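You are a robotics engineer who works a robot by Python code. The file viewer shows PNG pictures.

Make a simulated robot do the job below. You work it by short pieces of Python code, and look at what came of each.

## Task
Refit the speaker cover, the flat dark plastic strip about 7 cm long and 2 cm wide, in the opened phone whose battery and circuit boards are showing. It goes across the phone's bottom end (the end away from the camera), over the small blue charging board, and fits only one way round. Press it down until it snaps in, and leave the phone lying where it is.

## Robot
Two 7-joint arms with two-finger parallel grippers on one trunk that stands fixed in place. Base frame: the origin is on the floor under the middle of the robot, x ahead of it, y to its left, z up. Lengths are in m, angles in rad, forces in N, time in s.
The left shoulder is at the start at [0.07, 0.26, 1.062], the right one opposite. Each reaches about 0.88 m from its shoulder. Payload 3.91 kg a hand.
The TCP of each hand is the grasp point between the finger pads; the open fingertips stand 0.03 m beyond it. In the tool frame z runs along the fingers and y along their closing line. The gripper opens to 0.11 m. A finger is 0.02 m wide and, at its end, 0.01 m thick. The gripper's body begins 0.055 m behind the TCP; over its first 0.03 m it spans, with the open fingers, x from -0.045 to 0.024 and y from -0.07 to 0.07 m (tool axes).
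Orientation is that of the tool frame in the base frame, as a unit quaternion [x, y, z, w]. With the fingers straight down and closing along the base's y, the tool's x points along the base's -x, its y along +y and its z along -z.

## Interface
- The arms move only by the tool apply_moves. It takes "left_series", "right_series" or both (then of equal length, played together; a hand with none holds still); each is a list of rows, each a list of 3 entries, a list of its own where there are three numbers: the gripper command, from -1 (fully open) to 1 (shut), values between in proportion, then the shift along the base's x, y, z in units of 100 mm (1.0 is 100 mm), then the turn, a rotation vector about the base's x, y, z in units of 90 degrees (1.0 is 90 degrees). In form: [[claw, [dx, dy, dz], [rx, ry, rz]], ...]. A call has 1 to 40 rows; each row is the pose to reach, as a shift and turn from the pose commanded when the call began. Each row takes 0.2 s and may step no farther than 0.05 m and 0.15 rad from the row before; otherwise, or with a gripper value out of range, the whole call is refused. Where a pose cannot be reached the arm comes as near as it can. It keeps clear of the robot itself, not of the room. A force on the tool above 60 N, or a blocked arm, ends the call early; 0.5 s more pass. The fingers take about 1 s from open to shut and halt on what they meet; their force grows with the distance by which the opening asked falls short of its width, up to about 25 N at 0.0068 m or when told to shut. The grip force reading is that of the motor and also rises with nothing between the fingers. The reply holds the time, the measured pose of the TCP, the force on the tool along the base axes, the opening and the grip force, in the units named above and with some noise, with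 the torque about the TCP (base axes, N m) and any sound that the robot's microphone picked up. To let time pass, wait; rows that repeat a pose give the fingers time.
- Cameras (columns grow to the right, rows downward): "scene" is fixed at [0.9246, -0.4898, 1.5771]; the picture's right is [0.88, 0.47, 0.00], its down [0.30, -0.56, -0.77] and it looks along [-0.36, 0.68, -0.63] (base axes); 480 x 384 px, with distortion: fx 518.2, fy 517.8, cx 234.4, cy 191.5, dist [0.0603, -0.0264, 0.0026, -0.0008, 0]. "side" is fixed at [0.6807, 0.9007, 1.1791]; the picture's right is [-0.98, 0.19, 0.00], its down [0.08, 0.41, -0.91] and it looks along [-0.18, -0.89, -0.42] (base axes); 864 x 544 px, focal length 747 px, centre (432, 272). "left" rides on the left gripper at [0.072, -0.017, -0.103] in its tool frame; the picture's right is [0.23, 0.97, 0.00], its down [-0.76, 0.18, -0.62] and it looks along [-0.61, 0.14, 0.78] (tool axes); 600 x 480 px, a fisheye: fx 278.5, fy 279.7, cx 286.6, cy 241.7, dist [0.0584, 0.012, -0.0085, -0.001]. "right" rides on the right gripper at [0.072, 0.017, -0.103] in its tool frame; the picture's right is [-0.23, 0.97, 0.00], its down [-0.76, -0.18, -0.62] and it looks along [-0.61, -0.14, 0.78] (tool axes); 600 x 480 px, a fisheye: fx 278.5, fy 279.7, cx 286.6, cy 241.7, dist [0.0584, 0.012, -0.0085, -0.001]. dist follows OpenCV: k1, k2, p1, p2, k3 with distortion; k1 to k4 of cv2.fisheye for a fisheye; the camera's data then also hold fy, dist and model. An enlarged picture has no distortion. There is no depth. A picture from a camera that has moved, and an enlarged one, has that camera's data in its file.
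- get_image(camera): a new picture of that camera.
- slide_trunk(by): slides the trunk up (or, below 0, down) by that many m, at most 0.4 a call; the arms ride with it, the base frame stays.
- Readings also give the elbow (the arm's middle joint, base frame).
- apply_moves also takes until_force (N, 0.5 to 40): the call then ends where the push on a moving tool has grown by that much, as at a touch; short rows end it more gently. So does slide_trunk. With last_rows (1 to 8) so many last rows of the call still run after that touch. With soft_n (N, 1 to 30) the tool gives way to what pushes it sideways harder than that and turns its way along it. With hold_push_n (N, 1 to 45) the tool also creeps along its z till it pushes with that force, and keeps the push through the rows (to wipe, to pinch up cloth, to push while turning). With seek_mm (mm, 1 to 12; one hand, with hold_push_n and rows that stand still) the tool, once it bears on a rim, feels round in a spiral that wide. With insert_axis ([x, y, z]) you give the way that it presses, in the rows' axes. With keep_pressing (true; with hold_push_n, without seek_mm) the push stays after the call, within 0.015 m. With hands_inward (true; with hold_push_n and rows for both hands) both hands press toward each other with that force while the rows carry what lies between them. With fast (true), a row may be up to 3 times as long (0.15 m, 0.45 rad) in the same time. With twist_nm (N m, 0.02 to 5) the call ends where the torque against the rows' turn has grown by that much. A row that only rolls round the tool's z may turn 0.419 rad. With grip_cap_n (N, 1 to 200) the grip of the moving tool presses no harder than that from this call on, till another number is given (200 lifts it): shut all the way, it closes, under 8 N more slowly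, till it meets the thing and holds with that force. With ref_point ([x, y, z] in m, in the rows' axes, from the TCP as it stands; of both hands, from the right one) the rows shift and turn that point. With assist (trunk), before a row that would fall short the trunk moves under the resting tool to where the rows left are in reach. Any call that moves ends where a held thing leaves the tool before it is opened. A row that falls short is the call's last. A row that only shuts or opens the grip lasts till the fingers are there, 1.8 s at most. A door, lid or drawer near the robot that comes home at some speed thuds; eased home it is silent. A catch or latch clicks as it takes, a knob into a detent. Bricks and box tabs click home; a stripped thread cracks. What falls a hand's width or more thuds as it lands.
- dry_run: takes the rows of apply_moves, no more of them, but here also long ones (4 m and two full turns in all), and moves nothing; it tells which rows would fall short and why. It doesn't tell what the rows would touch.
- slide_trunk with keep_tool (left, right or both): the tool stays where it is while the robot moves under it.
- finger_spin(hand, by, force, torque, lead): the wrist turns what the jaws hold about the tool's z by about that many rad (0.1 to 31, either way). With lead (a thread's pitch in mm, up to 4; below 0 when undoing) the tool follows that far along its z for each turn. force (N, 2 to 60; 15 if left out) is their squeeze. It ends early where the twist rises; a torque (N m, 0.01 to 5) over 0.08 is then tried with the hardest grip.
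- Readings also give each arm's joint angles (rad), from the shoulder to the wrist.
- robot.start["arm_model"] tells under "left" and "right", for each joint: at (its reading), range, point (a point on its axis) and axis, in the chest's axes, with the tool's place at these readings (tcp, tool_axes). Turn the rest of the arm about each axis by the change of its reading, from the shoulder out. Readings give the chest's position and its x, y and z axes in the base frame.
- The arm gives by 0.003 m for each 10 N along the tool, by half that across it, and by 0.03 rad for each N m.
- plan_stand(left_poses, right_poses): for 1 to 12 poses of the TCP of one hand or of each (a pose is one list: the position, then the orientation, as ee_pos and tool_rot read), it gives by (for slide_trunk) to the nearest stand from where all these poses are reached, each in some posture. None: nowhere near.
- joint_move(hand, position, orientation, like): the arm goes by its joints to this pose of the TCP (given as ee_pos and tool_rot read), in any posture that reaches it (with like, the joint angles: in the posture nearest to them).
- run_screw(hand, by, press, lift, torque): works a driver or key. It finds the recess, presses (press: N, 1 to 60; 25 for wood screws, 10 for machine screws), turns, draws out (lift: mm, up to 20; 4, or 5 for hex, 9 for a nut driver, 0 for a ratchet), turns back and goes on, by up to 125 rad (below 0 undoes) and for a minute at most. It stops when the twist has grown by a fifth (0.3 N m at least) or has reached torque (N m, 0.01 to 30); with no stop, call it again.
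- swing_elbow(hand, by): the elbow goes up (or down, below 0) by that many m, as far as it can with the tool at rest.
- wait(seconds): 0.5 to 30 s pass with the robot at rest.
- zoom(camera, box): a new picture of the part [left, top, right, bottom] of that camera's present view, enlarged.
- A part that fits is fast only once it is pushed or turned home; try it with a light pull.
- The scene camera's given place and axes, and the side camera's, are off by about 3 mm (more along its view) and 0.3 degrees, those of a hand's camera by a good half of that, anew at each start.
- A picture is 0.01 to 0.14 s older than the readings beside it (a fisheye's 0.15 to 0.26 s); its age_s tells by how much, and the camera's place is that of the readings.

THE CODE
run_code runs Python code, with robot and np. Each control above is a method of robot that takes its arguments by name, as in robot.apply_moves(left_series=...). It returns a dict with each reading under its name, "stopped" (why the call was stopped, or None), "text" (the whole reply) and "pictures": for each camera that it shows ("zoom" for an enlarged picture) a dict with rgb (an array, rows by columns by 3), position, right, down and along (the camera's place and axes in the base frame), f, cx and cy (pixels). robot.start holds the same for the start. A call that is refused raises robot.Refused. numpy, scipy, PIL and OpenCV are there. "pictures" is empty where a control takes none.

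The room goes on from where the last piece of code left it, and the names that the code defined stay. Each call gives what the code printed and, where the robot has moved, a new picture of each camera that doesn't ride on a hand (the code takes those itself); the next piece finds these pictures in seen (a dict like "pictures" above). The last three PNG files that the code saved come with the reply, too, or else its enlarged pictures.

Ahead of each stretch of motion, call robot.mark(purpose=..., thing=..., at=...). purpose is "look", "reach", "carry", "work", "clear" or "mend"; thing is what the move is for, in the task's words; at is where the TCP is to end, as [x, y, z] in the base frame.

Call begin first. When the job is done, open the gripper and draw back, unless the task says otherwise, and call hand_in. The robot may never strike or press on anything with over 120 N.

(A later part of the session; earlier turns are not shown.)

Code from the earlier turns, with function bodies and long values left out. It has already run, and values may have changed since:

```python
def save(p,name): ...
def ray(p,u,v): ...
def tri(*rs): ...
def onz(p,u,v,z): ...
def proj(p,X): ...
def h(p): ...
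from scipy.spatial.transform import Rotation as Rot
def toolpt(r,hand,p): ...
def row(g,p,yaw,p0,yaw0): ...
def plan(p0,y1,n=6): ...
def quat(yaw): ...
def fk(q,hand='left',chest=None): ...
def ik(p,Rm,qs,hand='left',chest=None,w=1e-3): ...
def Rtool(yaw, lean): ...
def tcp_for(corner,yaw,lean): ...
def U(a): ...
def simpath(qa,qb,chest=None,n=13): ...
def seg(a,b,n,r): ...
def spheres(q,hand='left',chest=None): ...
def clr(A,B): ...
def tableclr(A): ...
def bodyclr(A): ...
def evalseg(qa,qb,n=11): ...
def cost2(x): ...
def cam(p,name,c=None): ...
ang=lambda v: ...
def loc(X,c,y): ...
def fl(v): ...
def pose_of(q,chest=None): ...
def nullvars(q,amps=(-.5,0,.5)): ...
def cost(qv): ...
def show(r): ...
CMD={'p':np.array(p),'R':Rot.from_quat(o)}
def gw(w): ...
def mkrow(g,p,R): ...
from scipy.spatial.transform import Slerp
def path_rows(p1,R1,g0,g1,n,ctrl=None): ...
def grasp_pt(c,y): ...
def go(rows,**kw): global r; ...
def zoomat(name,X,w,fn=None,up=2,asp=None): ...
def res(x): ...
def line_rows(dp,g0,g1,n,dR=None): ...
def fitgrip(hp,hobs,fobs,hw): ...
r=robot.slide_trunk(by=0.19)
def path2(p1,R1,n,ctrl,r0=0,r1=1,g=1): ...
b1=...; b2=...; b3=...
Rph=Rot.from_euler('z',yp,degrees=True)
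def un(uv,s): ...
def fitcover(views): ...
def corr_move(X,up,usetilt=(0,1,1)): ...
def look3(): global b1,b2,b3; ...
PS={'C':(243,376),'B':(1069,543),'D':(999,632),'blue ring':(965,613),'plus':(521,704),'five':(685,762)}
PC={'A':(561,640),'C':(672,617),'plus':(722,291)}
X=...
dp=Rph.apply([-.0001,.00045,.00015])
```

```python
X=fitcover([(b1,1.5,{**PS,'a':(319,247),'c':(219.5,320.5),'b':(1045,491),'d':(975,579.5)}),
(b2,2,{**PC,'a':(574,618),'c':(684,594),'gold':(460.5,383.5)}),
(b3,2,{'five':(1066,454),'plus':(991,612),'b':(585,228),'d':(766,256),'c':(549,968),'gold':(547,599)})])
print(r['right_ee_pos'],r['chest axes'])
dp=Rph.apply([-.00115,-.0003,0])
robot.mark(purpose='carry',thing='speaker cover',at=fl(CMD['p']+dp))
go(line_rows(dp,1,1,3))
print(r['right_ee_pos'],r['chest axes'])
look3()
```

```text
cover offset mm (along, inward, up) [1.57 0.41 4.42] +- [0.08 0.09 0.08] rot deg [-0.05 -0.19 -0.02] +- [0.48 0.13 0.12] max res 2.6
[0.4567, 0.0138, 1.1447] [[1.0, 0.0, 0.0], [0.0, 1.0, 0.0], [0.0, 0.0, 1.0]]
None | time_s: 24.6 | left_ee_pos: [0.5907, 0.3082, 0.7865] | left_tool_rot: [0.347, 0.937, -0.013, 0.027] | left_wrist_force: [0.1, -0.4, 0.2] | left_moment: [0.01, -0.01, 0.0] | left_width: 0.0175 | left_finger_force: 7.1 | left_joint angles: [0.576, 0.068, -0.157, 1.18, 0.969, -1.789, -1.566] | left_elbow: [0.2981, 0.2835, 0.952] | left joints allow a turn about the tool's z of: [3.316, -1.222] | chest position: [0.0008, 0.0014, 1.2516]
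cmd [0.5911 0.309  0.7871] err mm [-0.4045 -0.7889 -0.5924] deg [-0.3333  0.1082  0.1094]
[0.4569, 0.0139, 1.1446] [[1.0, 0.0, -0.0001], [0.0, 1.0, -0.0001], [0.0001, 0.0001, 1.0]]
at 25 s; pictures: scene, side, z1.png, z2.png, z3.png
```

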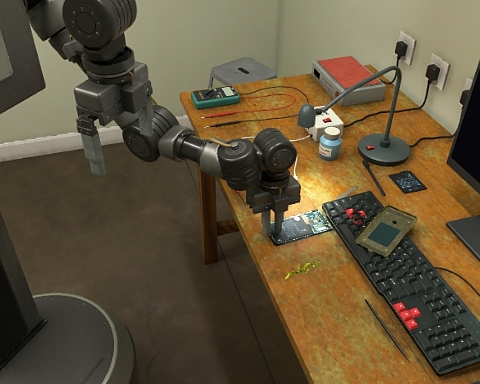

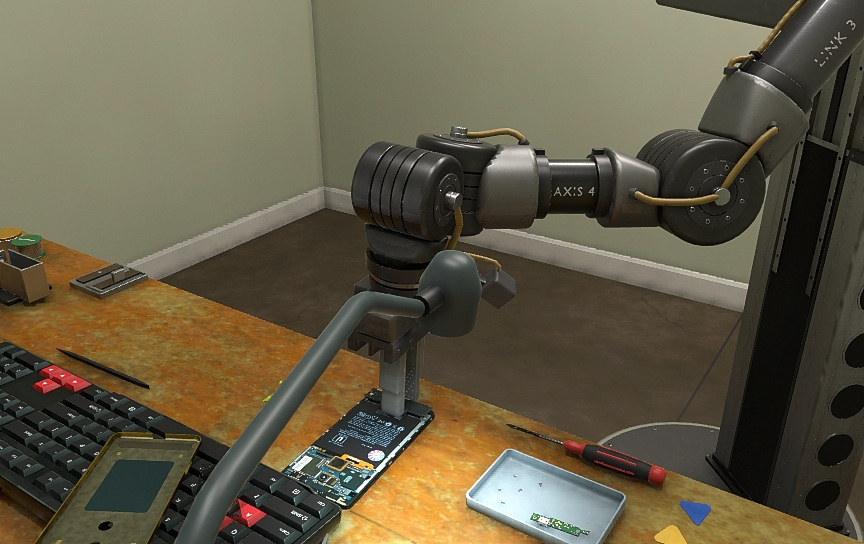

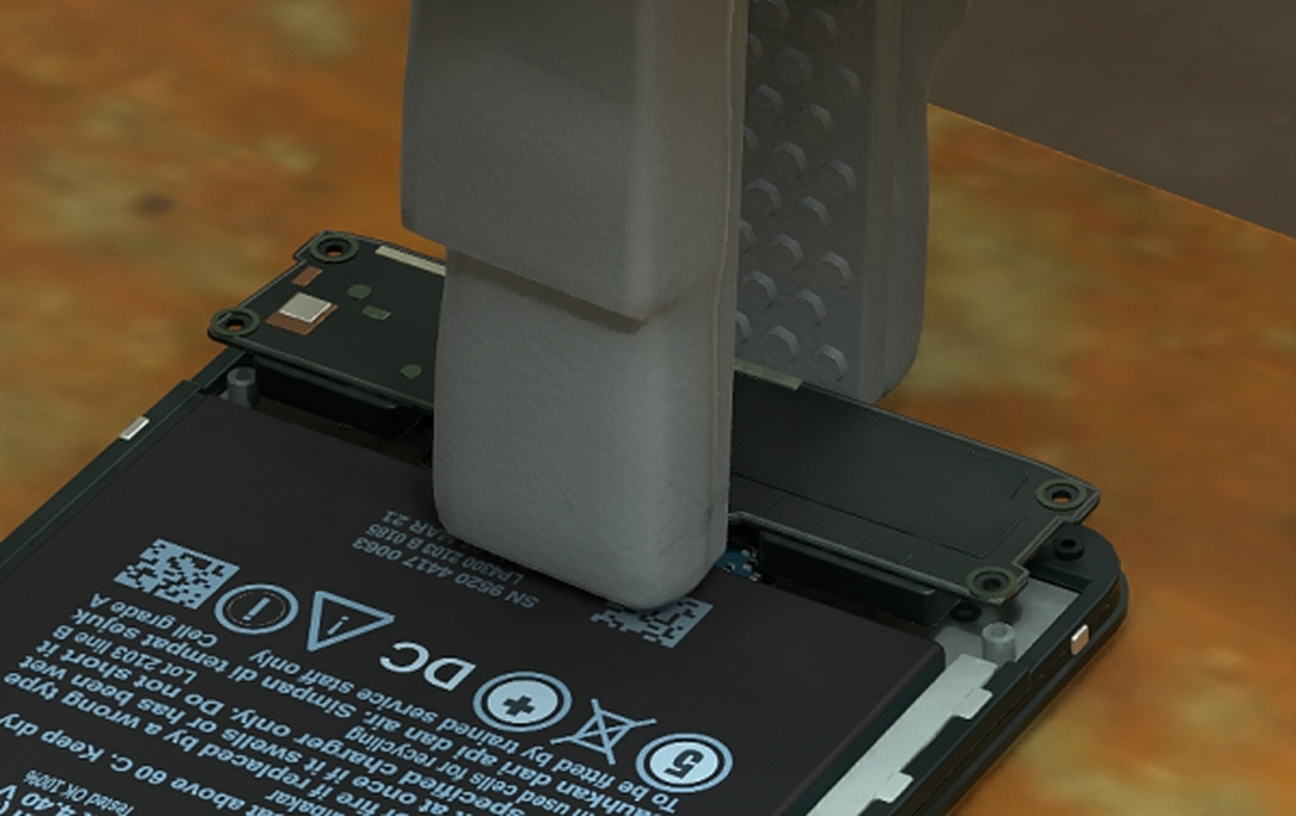

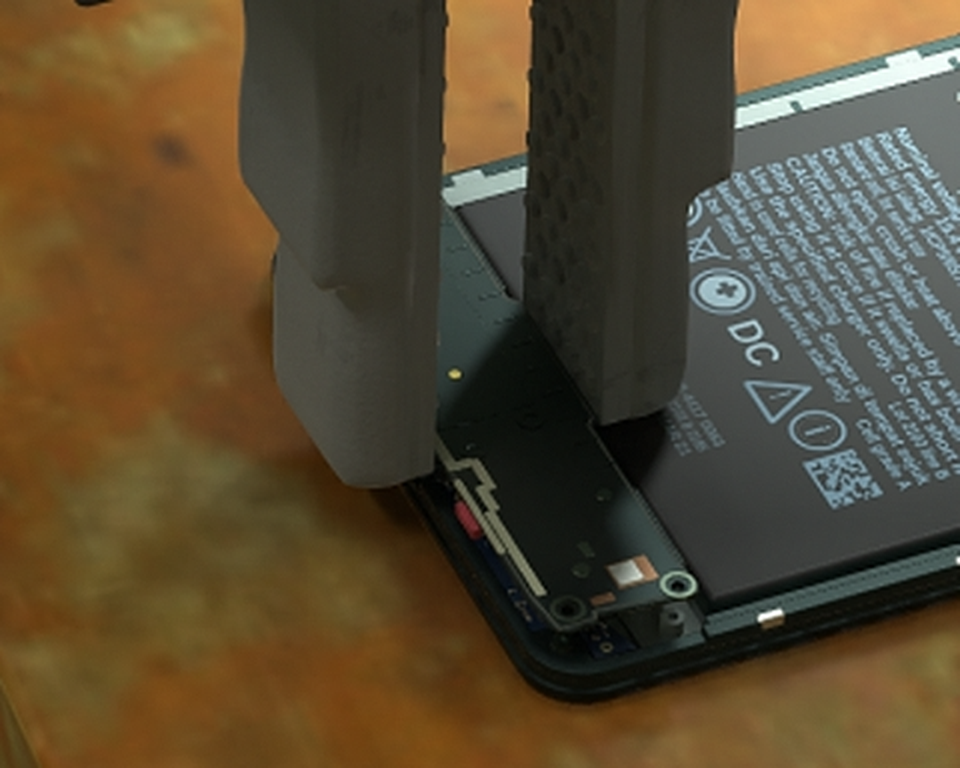

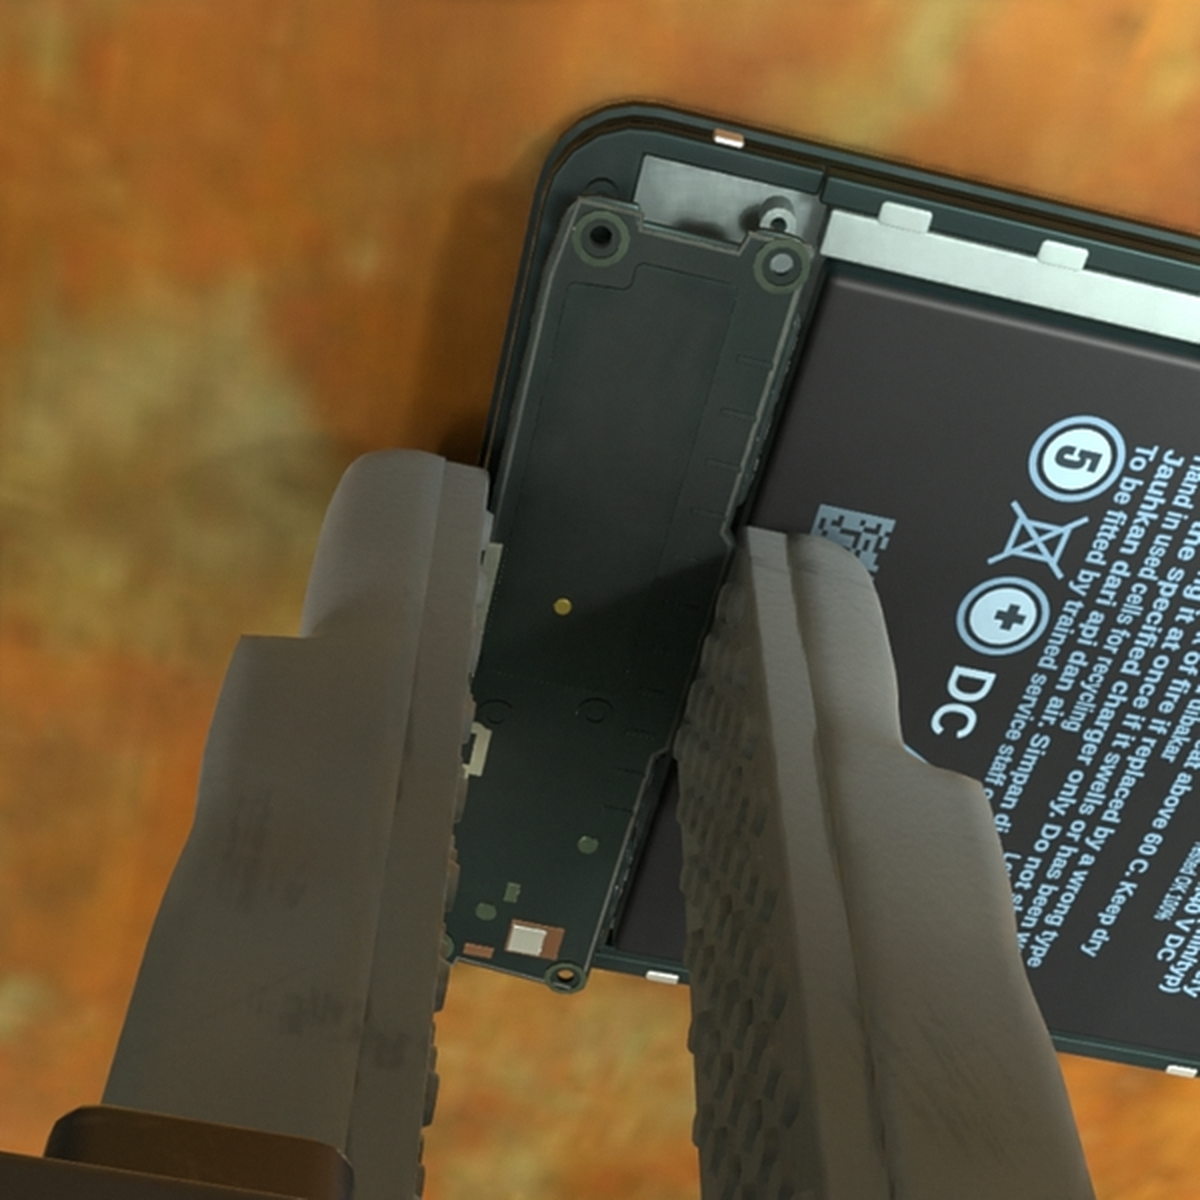

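```python
r=robot.wait(seconds=0.5);show(r)
look3()
```

```text
None | time_s: 25.1 | left_ee_pos: [0.5917, 0.3079, 0.7873] | left_tool_rot: [0.347, 0.937, -0.013, 0.027] | left_wrist_force: [0.2, 0.5, 0.1] | left_mean force: [0.25, -0.35, -0.03] | left_moment: [-0.03, 0.0, -0.01] | left_width: 0.0175 | left_finger_force: 7.2 | left_joint angles: [0.576, 0.07, -0.157, 1.18, 0.969, -1.791, -1.567] | left_elbow: [0.3014, 0.2798, 0.9514] | chest position: [0.0008, 0.0014, 1.2516]
at 25 s; pictures: scene, side, z1.png, z2.png, z3.png
```

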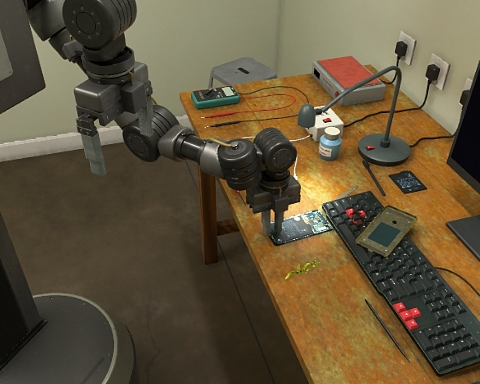

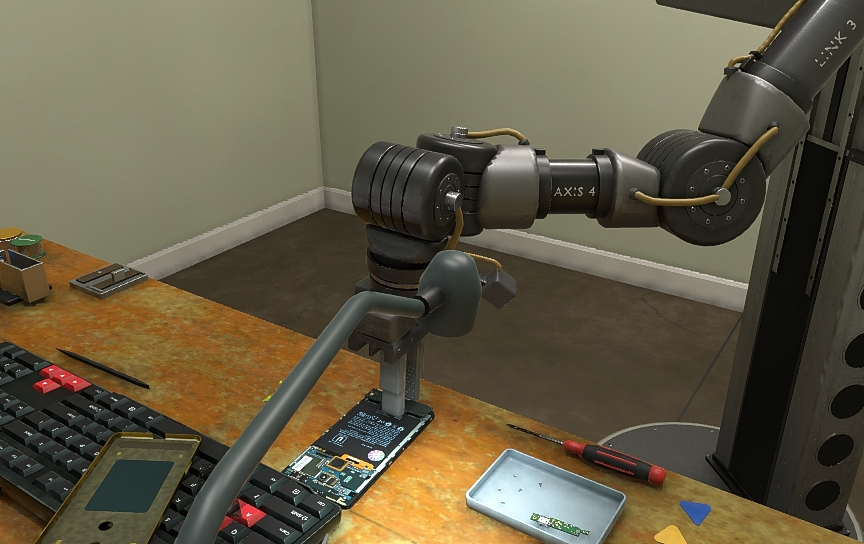

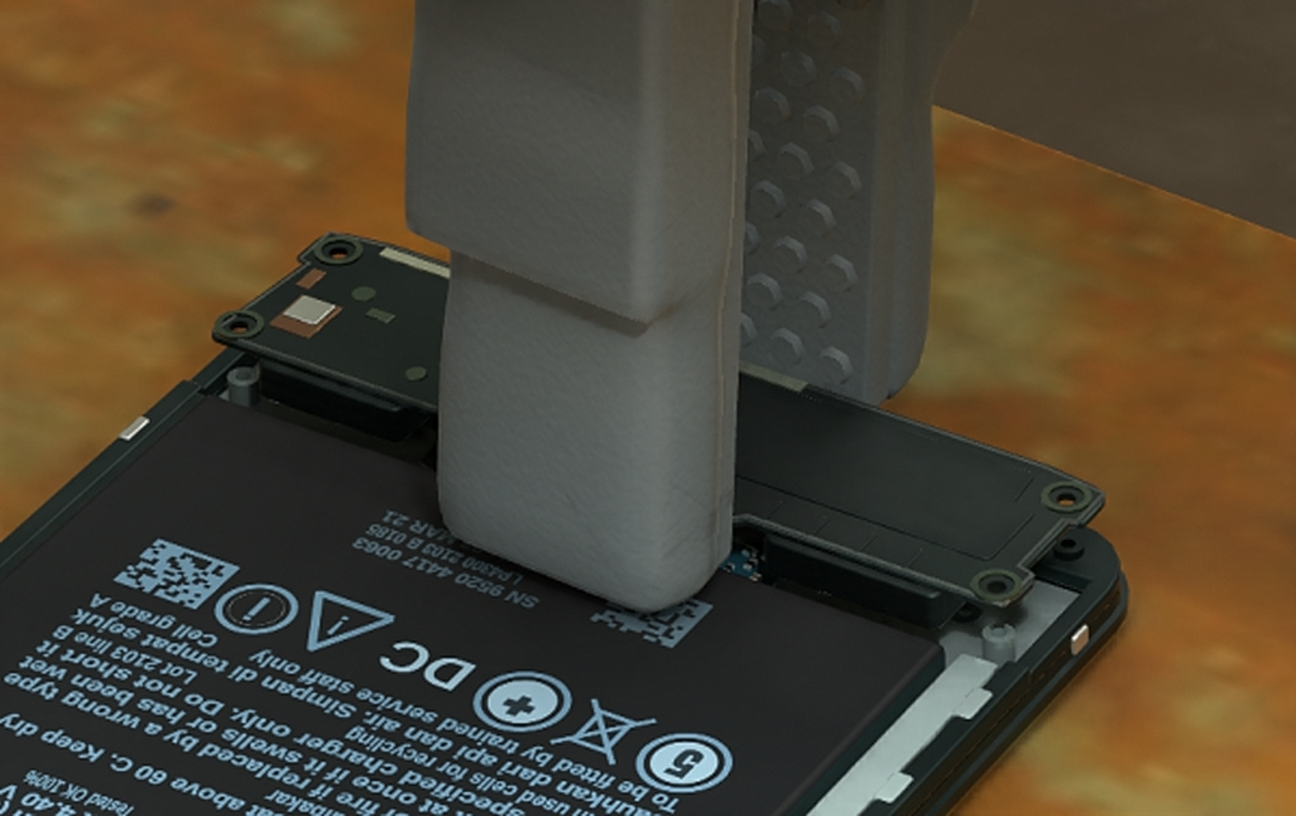

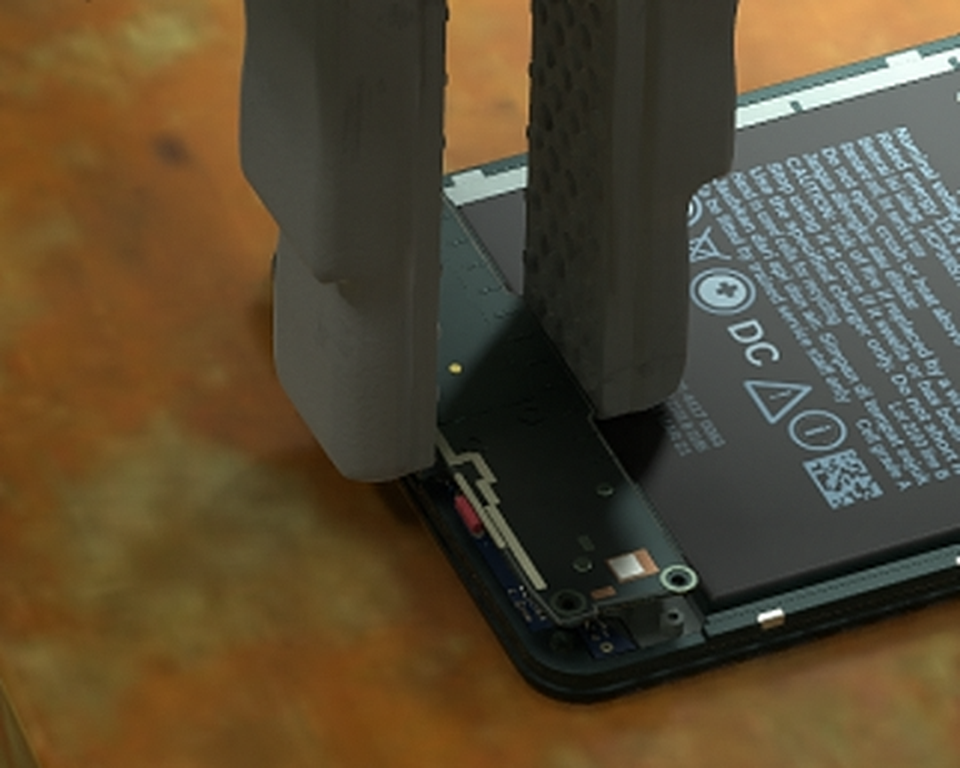

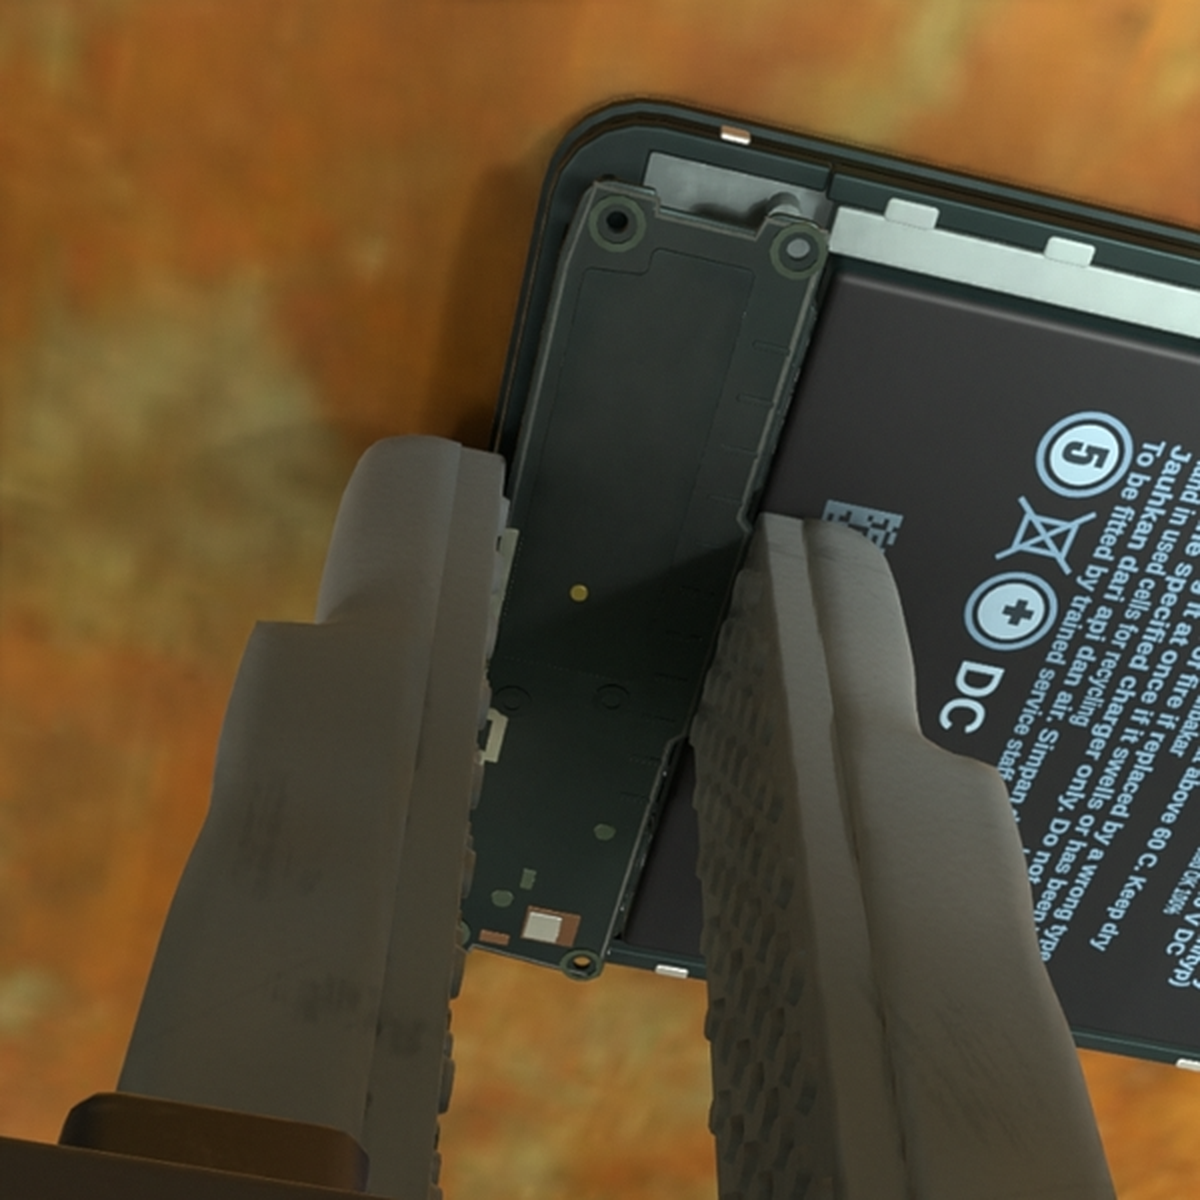

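```python
X=fitcover([(b1,1.5,{**PS,'a':(338,249.5),'c':(239,323),'b':(1066,496),'d':(996,584)}),
(b2,2,{**PC,'a':(568.5,603),'c':(679,579),'gold':(455.5,368.5)}),
(b3,2,{'five':(1084,454),'plus':(1010,611),'b':(617,222),'d':(798,249.5),'c':(581,962),'gold':(579,593)})])
```

```text
cover offset mm (along, inward, up) [-0.22  0.67  4.92] +- [0.08 0.09 0.08] rot deg [ 0.18 -0.2  -0.18] +- [0.48 0.13 0.12] max res 1.0
at 25 s; pictures: none, as the robot has not moved
```

```python
dp=Rph.apply([.00018,-.00058,-.0003])
robot.mark(purpose='carry',thing='speaker cover',at=fl(CMD['p']+dp))
z=[0,0,0]
go([[1,fl(dp*10),z]]*2+[[gw(.026),fl(dp*10),z]]*2)
look3()
```

```text
None | time_s: 26.2 | left_ee_pos: [0.5905, 0.3077, 0.7862] | left_tool_rot: [0.347, 0.937, -0.013, 0.027] | left_wrist_force: [-0.7, 0.7, 1.0] | left_mean force: [-0.03, -0.43, 0.0] | left_moment: [-0.02, -0.01, -0.01] | left_width: 0.0255 | left_finger_force: 0.0 | left_joint angles: [0.576, 0.068, -0.159, 1.18, 0.969, -1.789, -1.564] | left_elbow: [0.3022, 0.2815, 0.9504] | left joints allow a turn about the tool's z of: [3.316, -1.222] | chest position: [0.0008, 0.0014, 1.2516]
cmd [0.5909 0.3084 0.7868] err mm [-0.3652 -0.7308 -0.5924] deg [-0.3333  0.1082  0.1094]
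at 26 s; pictures: scene, side, z1.png, z2.png, z3.png
```

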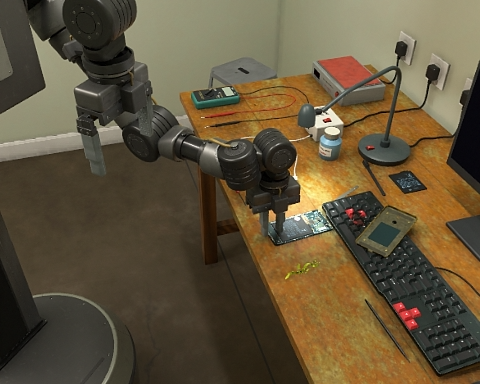

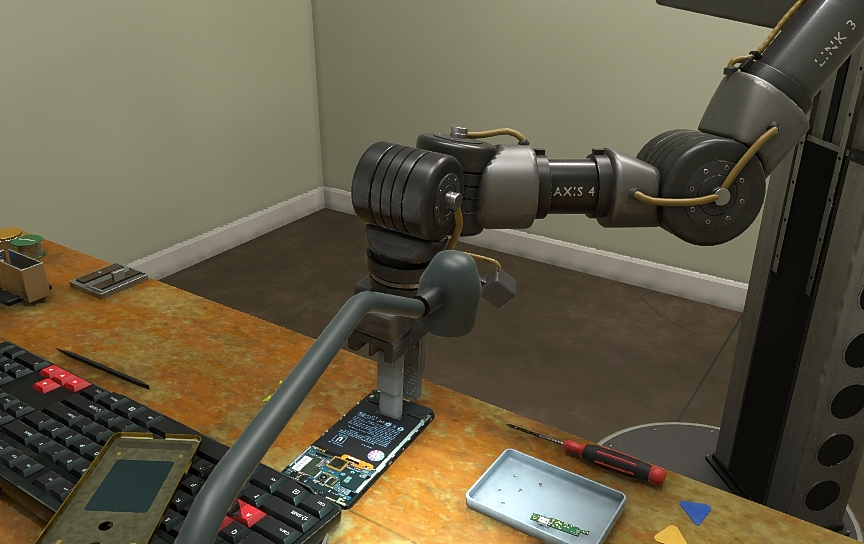

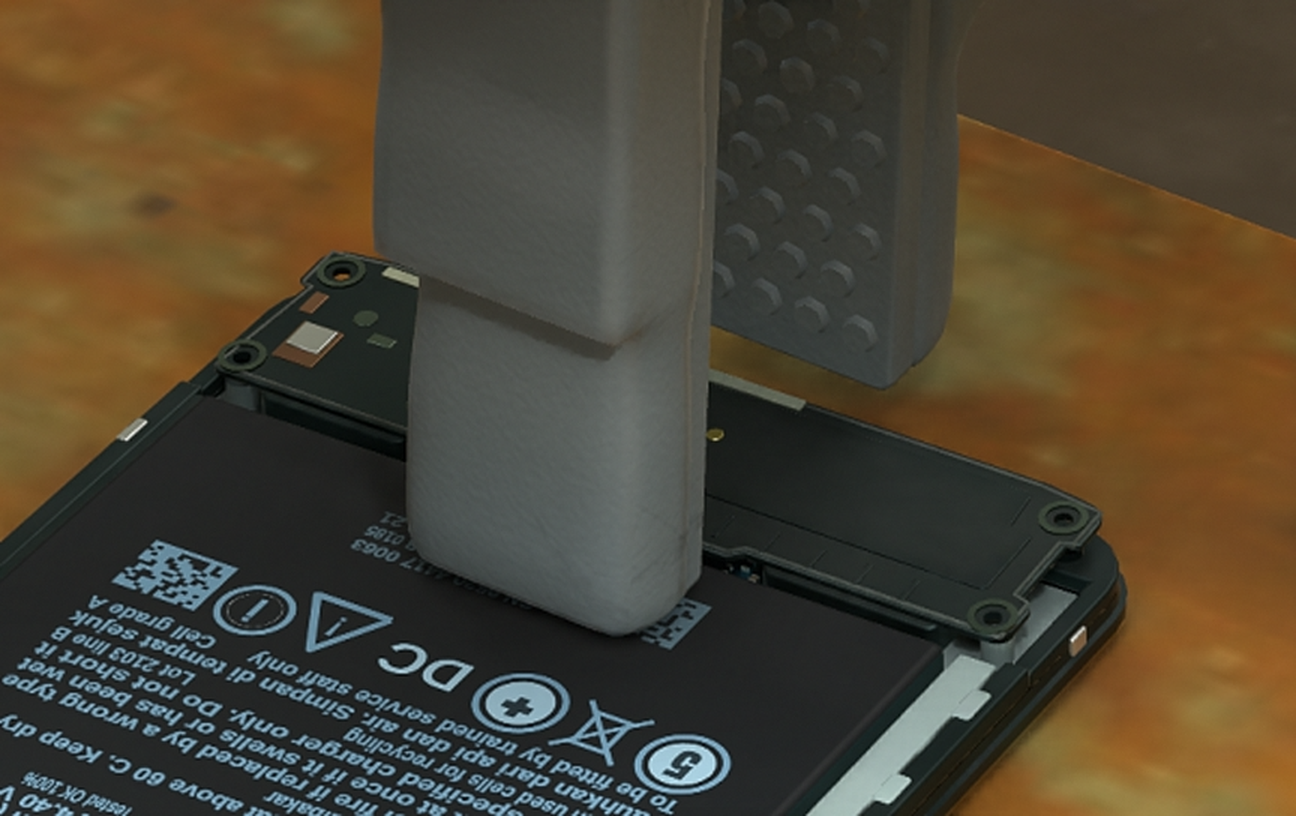

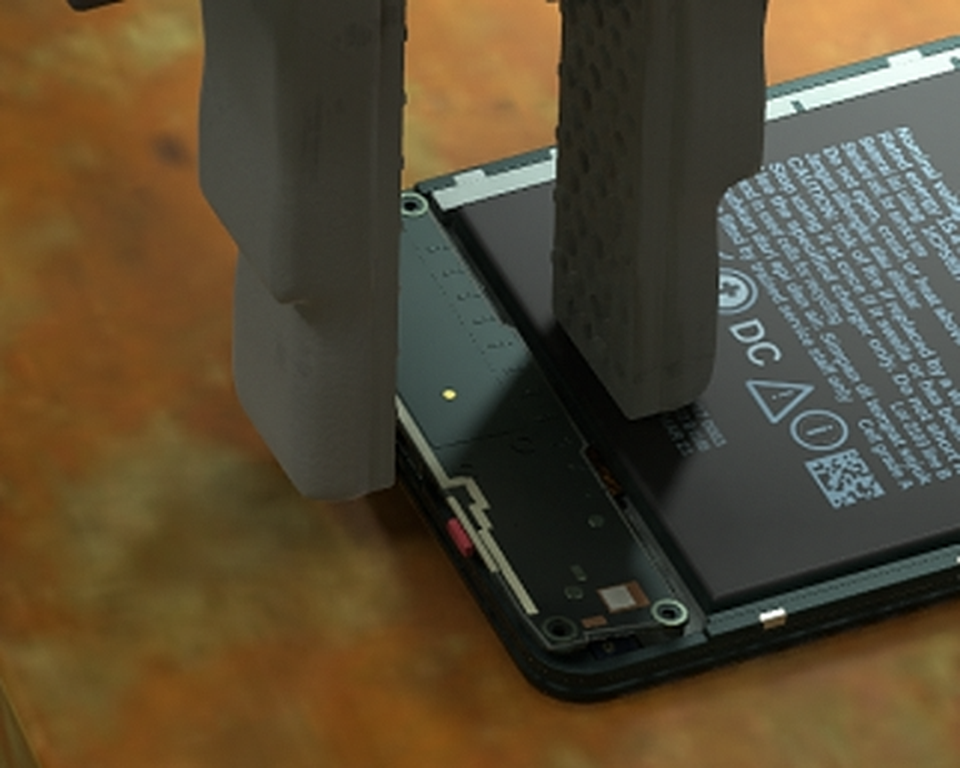

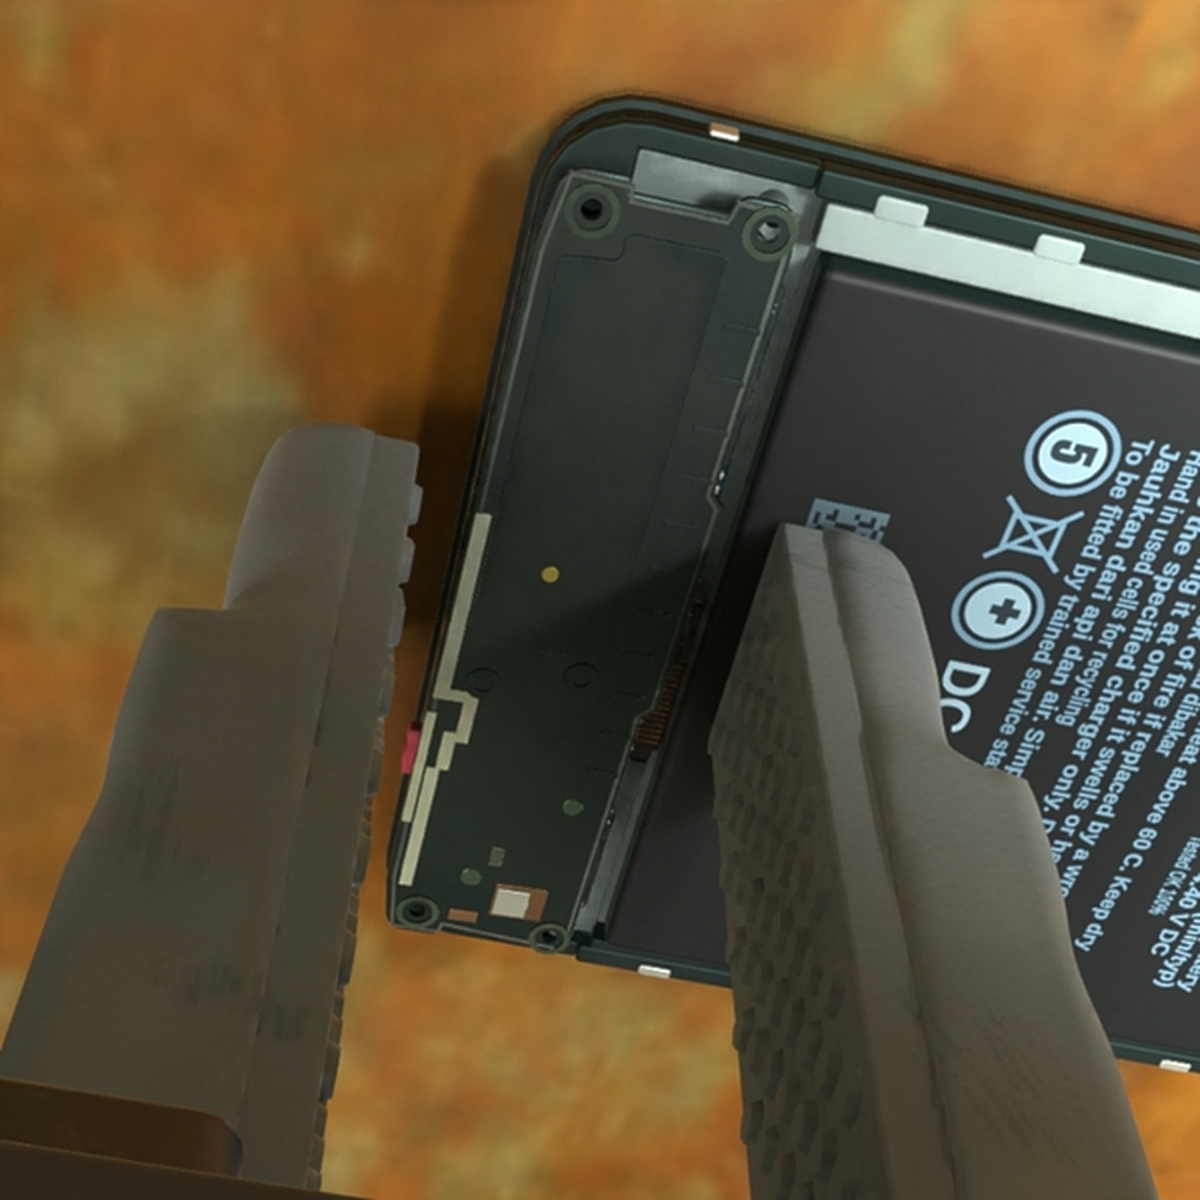

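```python
loose=(b1,b2,b3)
X=fitcover([(b1,1.5,{'plus':(519.5,705),'five':(683.5,763),'a':(341,270),'c':(241.5,355),'b':(1064,516),'d':(993,616),'gold':(715,435)}),
(b2,2,{'a':(559,629),'c':(669,612),'d':(412,205),'gold':(449,394.5)}),
(b3,2,{'five':(1072,453),'plus':(998,610),'a':(417,911),'b':(592,209),'d':(769,232),'c':(548,938),'gold':(550.5,574.5)})])
```

```text
cover offset mm (along, inward, up) [ 0.21 -0.38  1.84] +- [0.16 0.17 0.2 ] rot deg [-4.66  0.13 -0.72] +- [0.43 0.09 0.08] max res 0.8
at 26 s; pictures: none, as the robot has not moved
```

```python
tip0=CMD['p']+CMD['R'].apply([0,0,.03])
Rpress=Rot.from_rotvec(Rph.apply([0,np.radians(3.2),0]))*CMD['R'];print(Rpress.apply([0,0,1]))
sl=Slerp([0,1],Rot.concatenate([CMD['R'],Rpress]))
def tiprow(g,d,s): 
    Rr=sl(s);return mkrow(g,tip0+Rph.apply(np.array(d)/1000)-Rr.apply([0,0,.03]),Rr)
rows=[tiprow(gw(.026),[0,0,3],.1),tiprow(gw(.026),[.6,-.5,5],.4),tiprow(1,[1.4,-1.3,5],.7),tiprow(1,[2,-2,4],.95),tiprow(1,[2.2,-2.2,3],1)]
d=robot.dry_run(left_series=rows+[tiprow(1,[2.2,-2.2,-8],1)]);print(d['text'])
if 'every row' in d['text']:
    robot.mark(purpose='reach',thing='speaker cover',at=fl(CMD['p']+np.array(rows[-1][1])/10))
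    go(rows,grip_cap_n=15)
    look3()
```

```text
[ 0.0009 -0.0012 -1.    ]
every row is in reach
None | time_s: 27.7 | left_ee_pos: [0.5924, 0.3038, 0.7876] | left_tool_rot: [0.348, 0.937, 0.0, 0.0] | left_wrist_force: [-0.2, -1.1, 0.0] | left_moment: [0.03, -0.01, -0.03] | left_width: 0.0 | left_finger_force: 19.6 | left_joint angles: [0.6, 0.086, -0.237, 1.14, 0.965, -1.82, -1.511] | left_elbow: [0.3107, 0.2857, 0.9586] | left joints allow a turn about the tool's z of: [3.316, -0.873] | chest position: [0.0007, 0.0015, 1.2516]
cmd [0.5924 0.3042 0.7898] err mm [ 0.0139 -0.4428 -2.2416] deg [0.0681 0.0538 0.0107]
at 28 s; pictures: scene, side, z1.png, z2.png, z3.png
```

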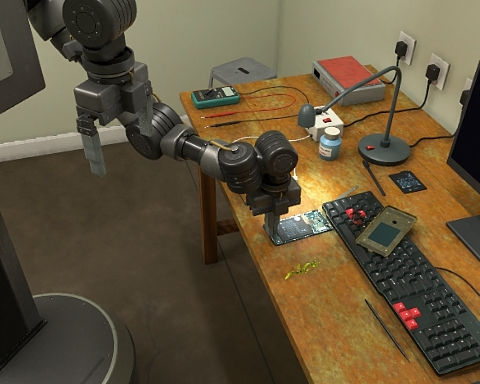

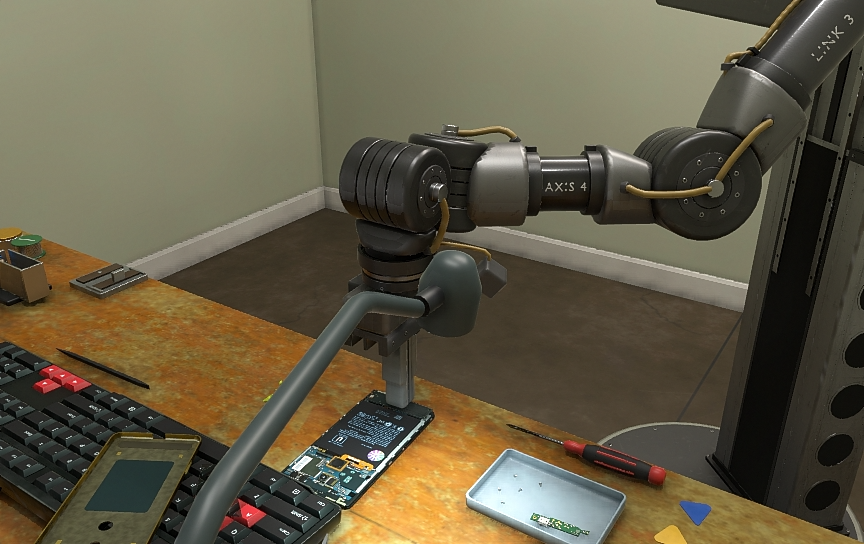

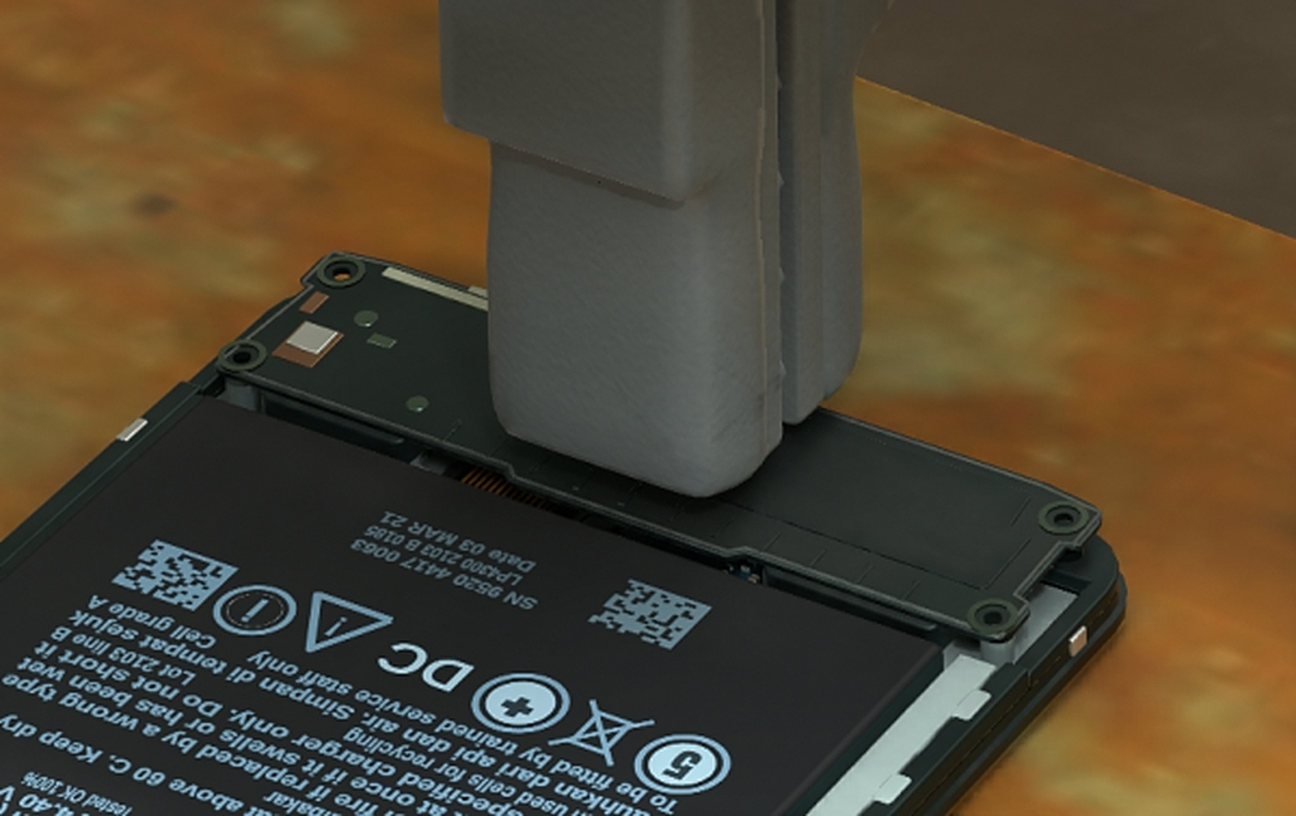

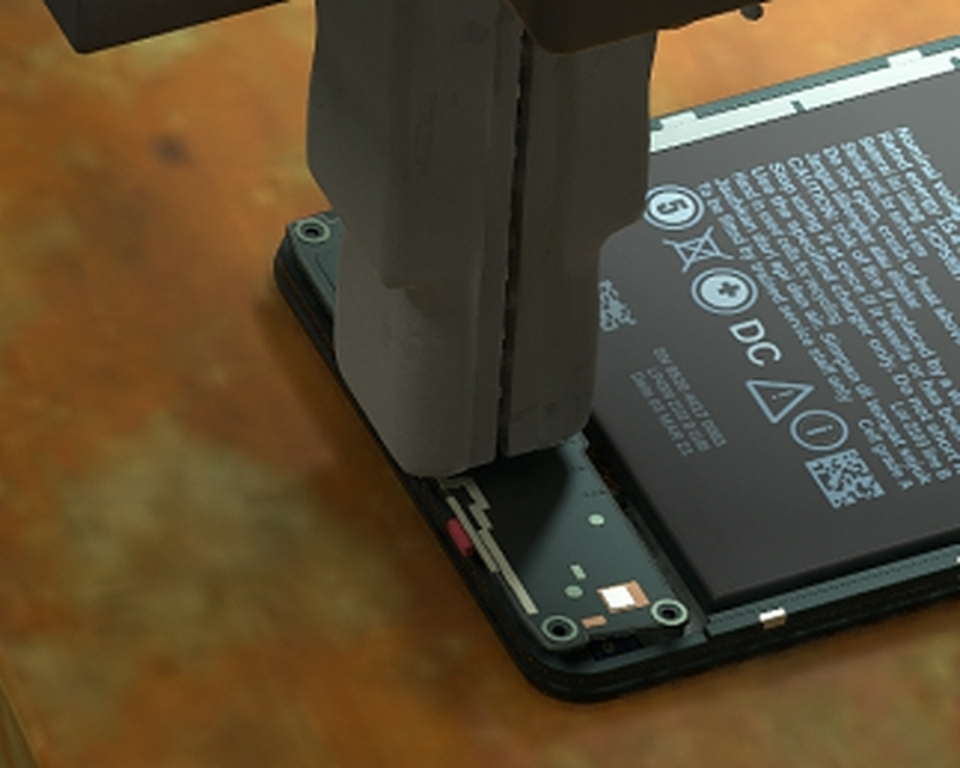

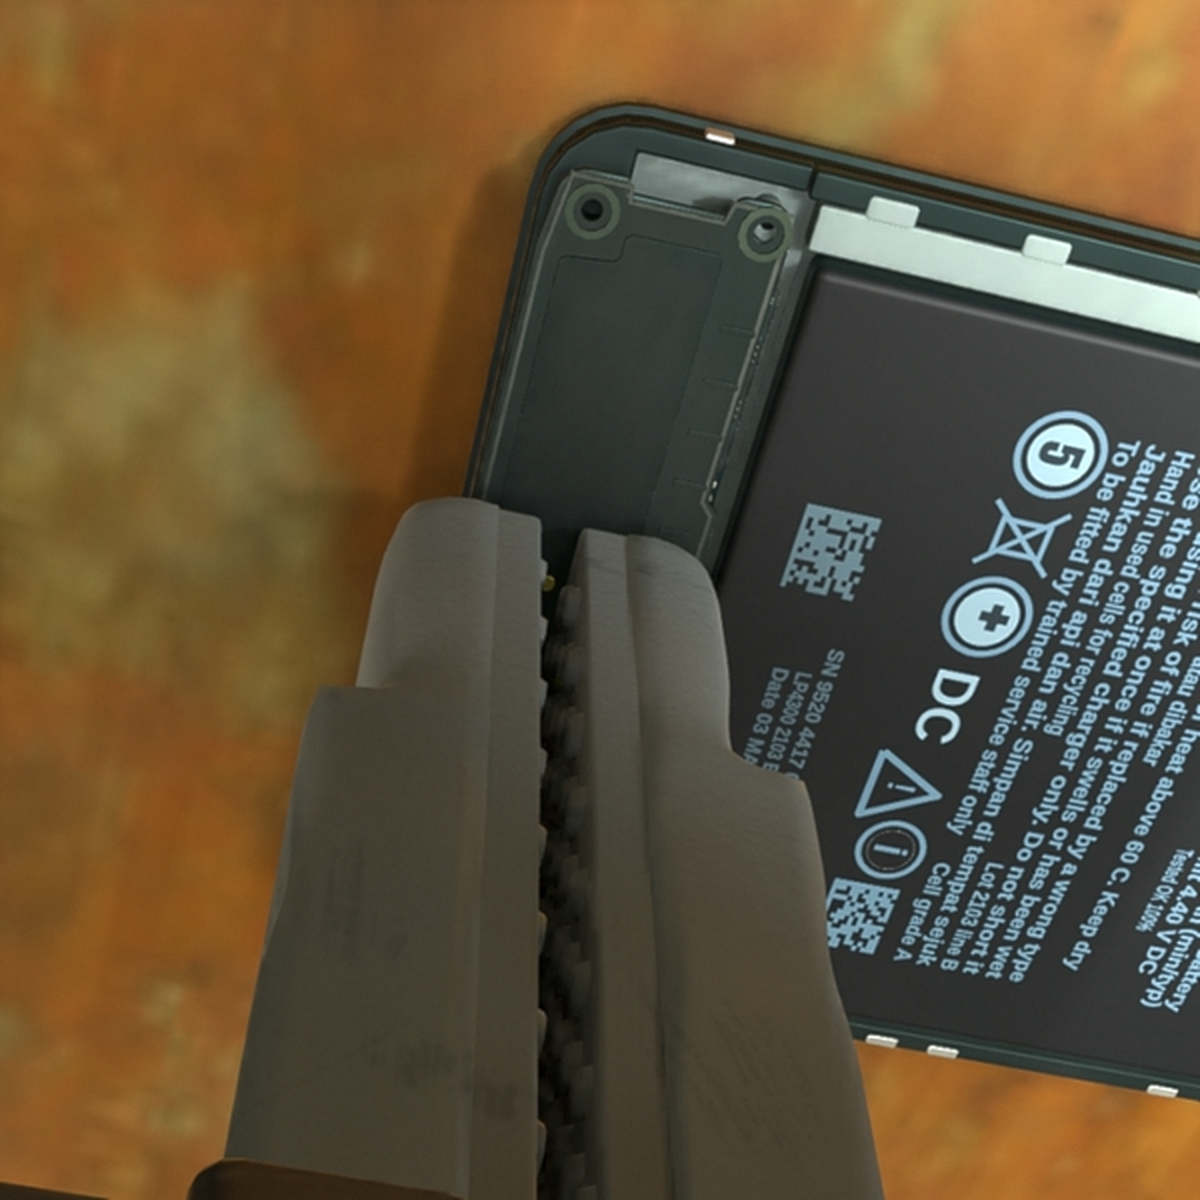

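```python
robot.mark(purpose='work',thing='speaker cover',at=fl(CMD['p']+[0,0,-.004]))
cmd_before=dict(CMD)
go([[1,[0,0,-0.01*i],[0,0,0]] for i in range(1,11)],until_force=14)
print(r['text'])
look3()
```

```text
stopped in row 9 (left hand): the force on the tool changed by as much as was asked; the commanded pose now lies on the row's line, as far along as the tool got | time_s: 30.1 | left_ee_pos: [0.5925, 0.3031, 0.787] | left_tool_rot: [0.347, 0.938, -0.001, -0.001] | left_wrist_force: [-0.8, -0.5, 1.5] | left_moment: [-0.02, 0.03, -0.03] | left_width: 0.0 | left_finger_force: 19.6 | left_joint angles: [0.604, 0.08, -0.229, 1.129, 0.956, -1.81, -1.51] | left_elbow: [0.3108, 0.286, 0.9567] | left joints allow a turn about the tool's z of: [3.316, -1.222] | chest position: [-0.0002, -0.0003, 1.2522] | heard: snap | stopped in row 9 (left hand): the force on the tool changed by as much as was asked; the commanded pose now lies on the row's line, as far along as the tool got
cmd [0.5925 0.3031 0.787 ] err mm [0. 0. 0.] deg [0. 0. 0.]
time_s: 30.1
left_ee_pos: [0.5925, 0.3031, 0.787]
left_tool_rot: [0.347, 0.938, -0.001, -0.001]
left_wrist_force: [-0.8, -0.5, 1.5]
left_moment: [-0.02, 0.03, -0.03]
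left_width: 0.0
left_finger_force: 19.6
left_joint angles: [0.604, 0.08, -0.229, 1.129, 0.956, -1.81, -1.51]
left_elbow: [0.3108, 0.286, 0.9567]
right_ee_pos: [0.4565, 0.0139, 1.1451]
right_tool_rot: [0.0, 1.0, 0.0, 0.0]
right_wrist_force: [-1.0, 0.1, -0.7]
right_moment: [0.03, -0.03, -0.02]
right_width: 0.11
right_finger_force: 0.0
right_joint angles: [2.166, -0.03, -1.838, 1.7, -1.204, 0.553, -2.96]
right_elbow: [0.3885, -0.2181, 1.4572]
left joints allow a turn about the tool's z of: [3.316, -1.222]
trunk travel left (down, up): [-0.762, 0.178]
chest position: [-0.0002, -0.0003, 1.2522]
chest axes: [[1.0, 0.0, 0.0004], [0.0, 1.0, 0.0002], [-0.0004, -0.0002, 1.0]]
heard: snap
stopped in row 9 (left hand): the force on the tool changed by as much as was asked; the commanded pose now lies on the row's line, as far along as the tool got
at 30 s; pictures: scene, side, z1.png, z2.png, z3.png
```

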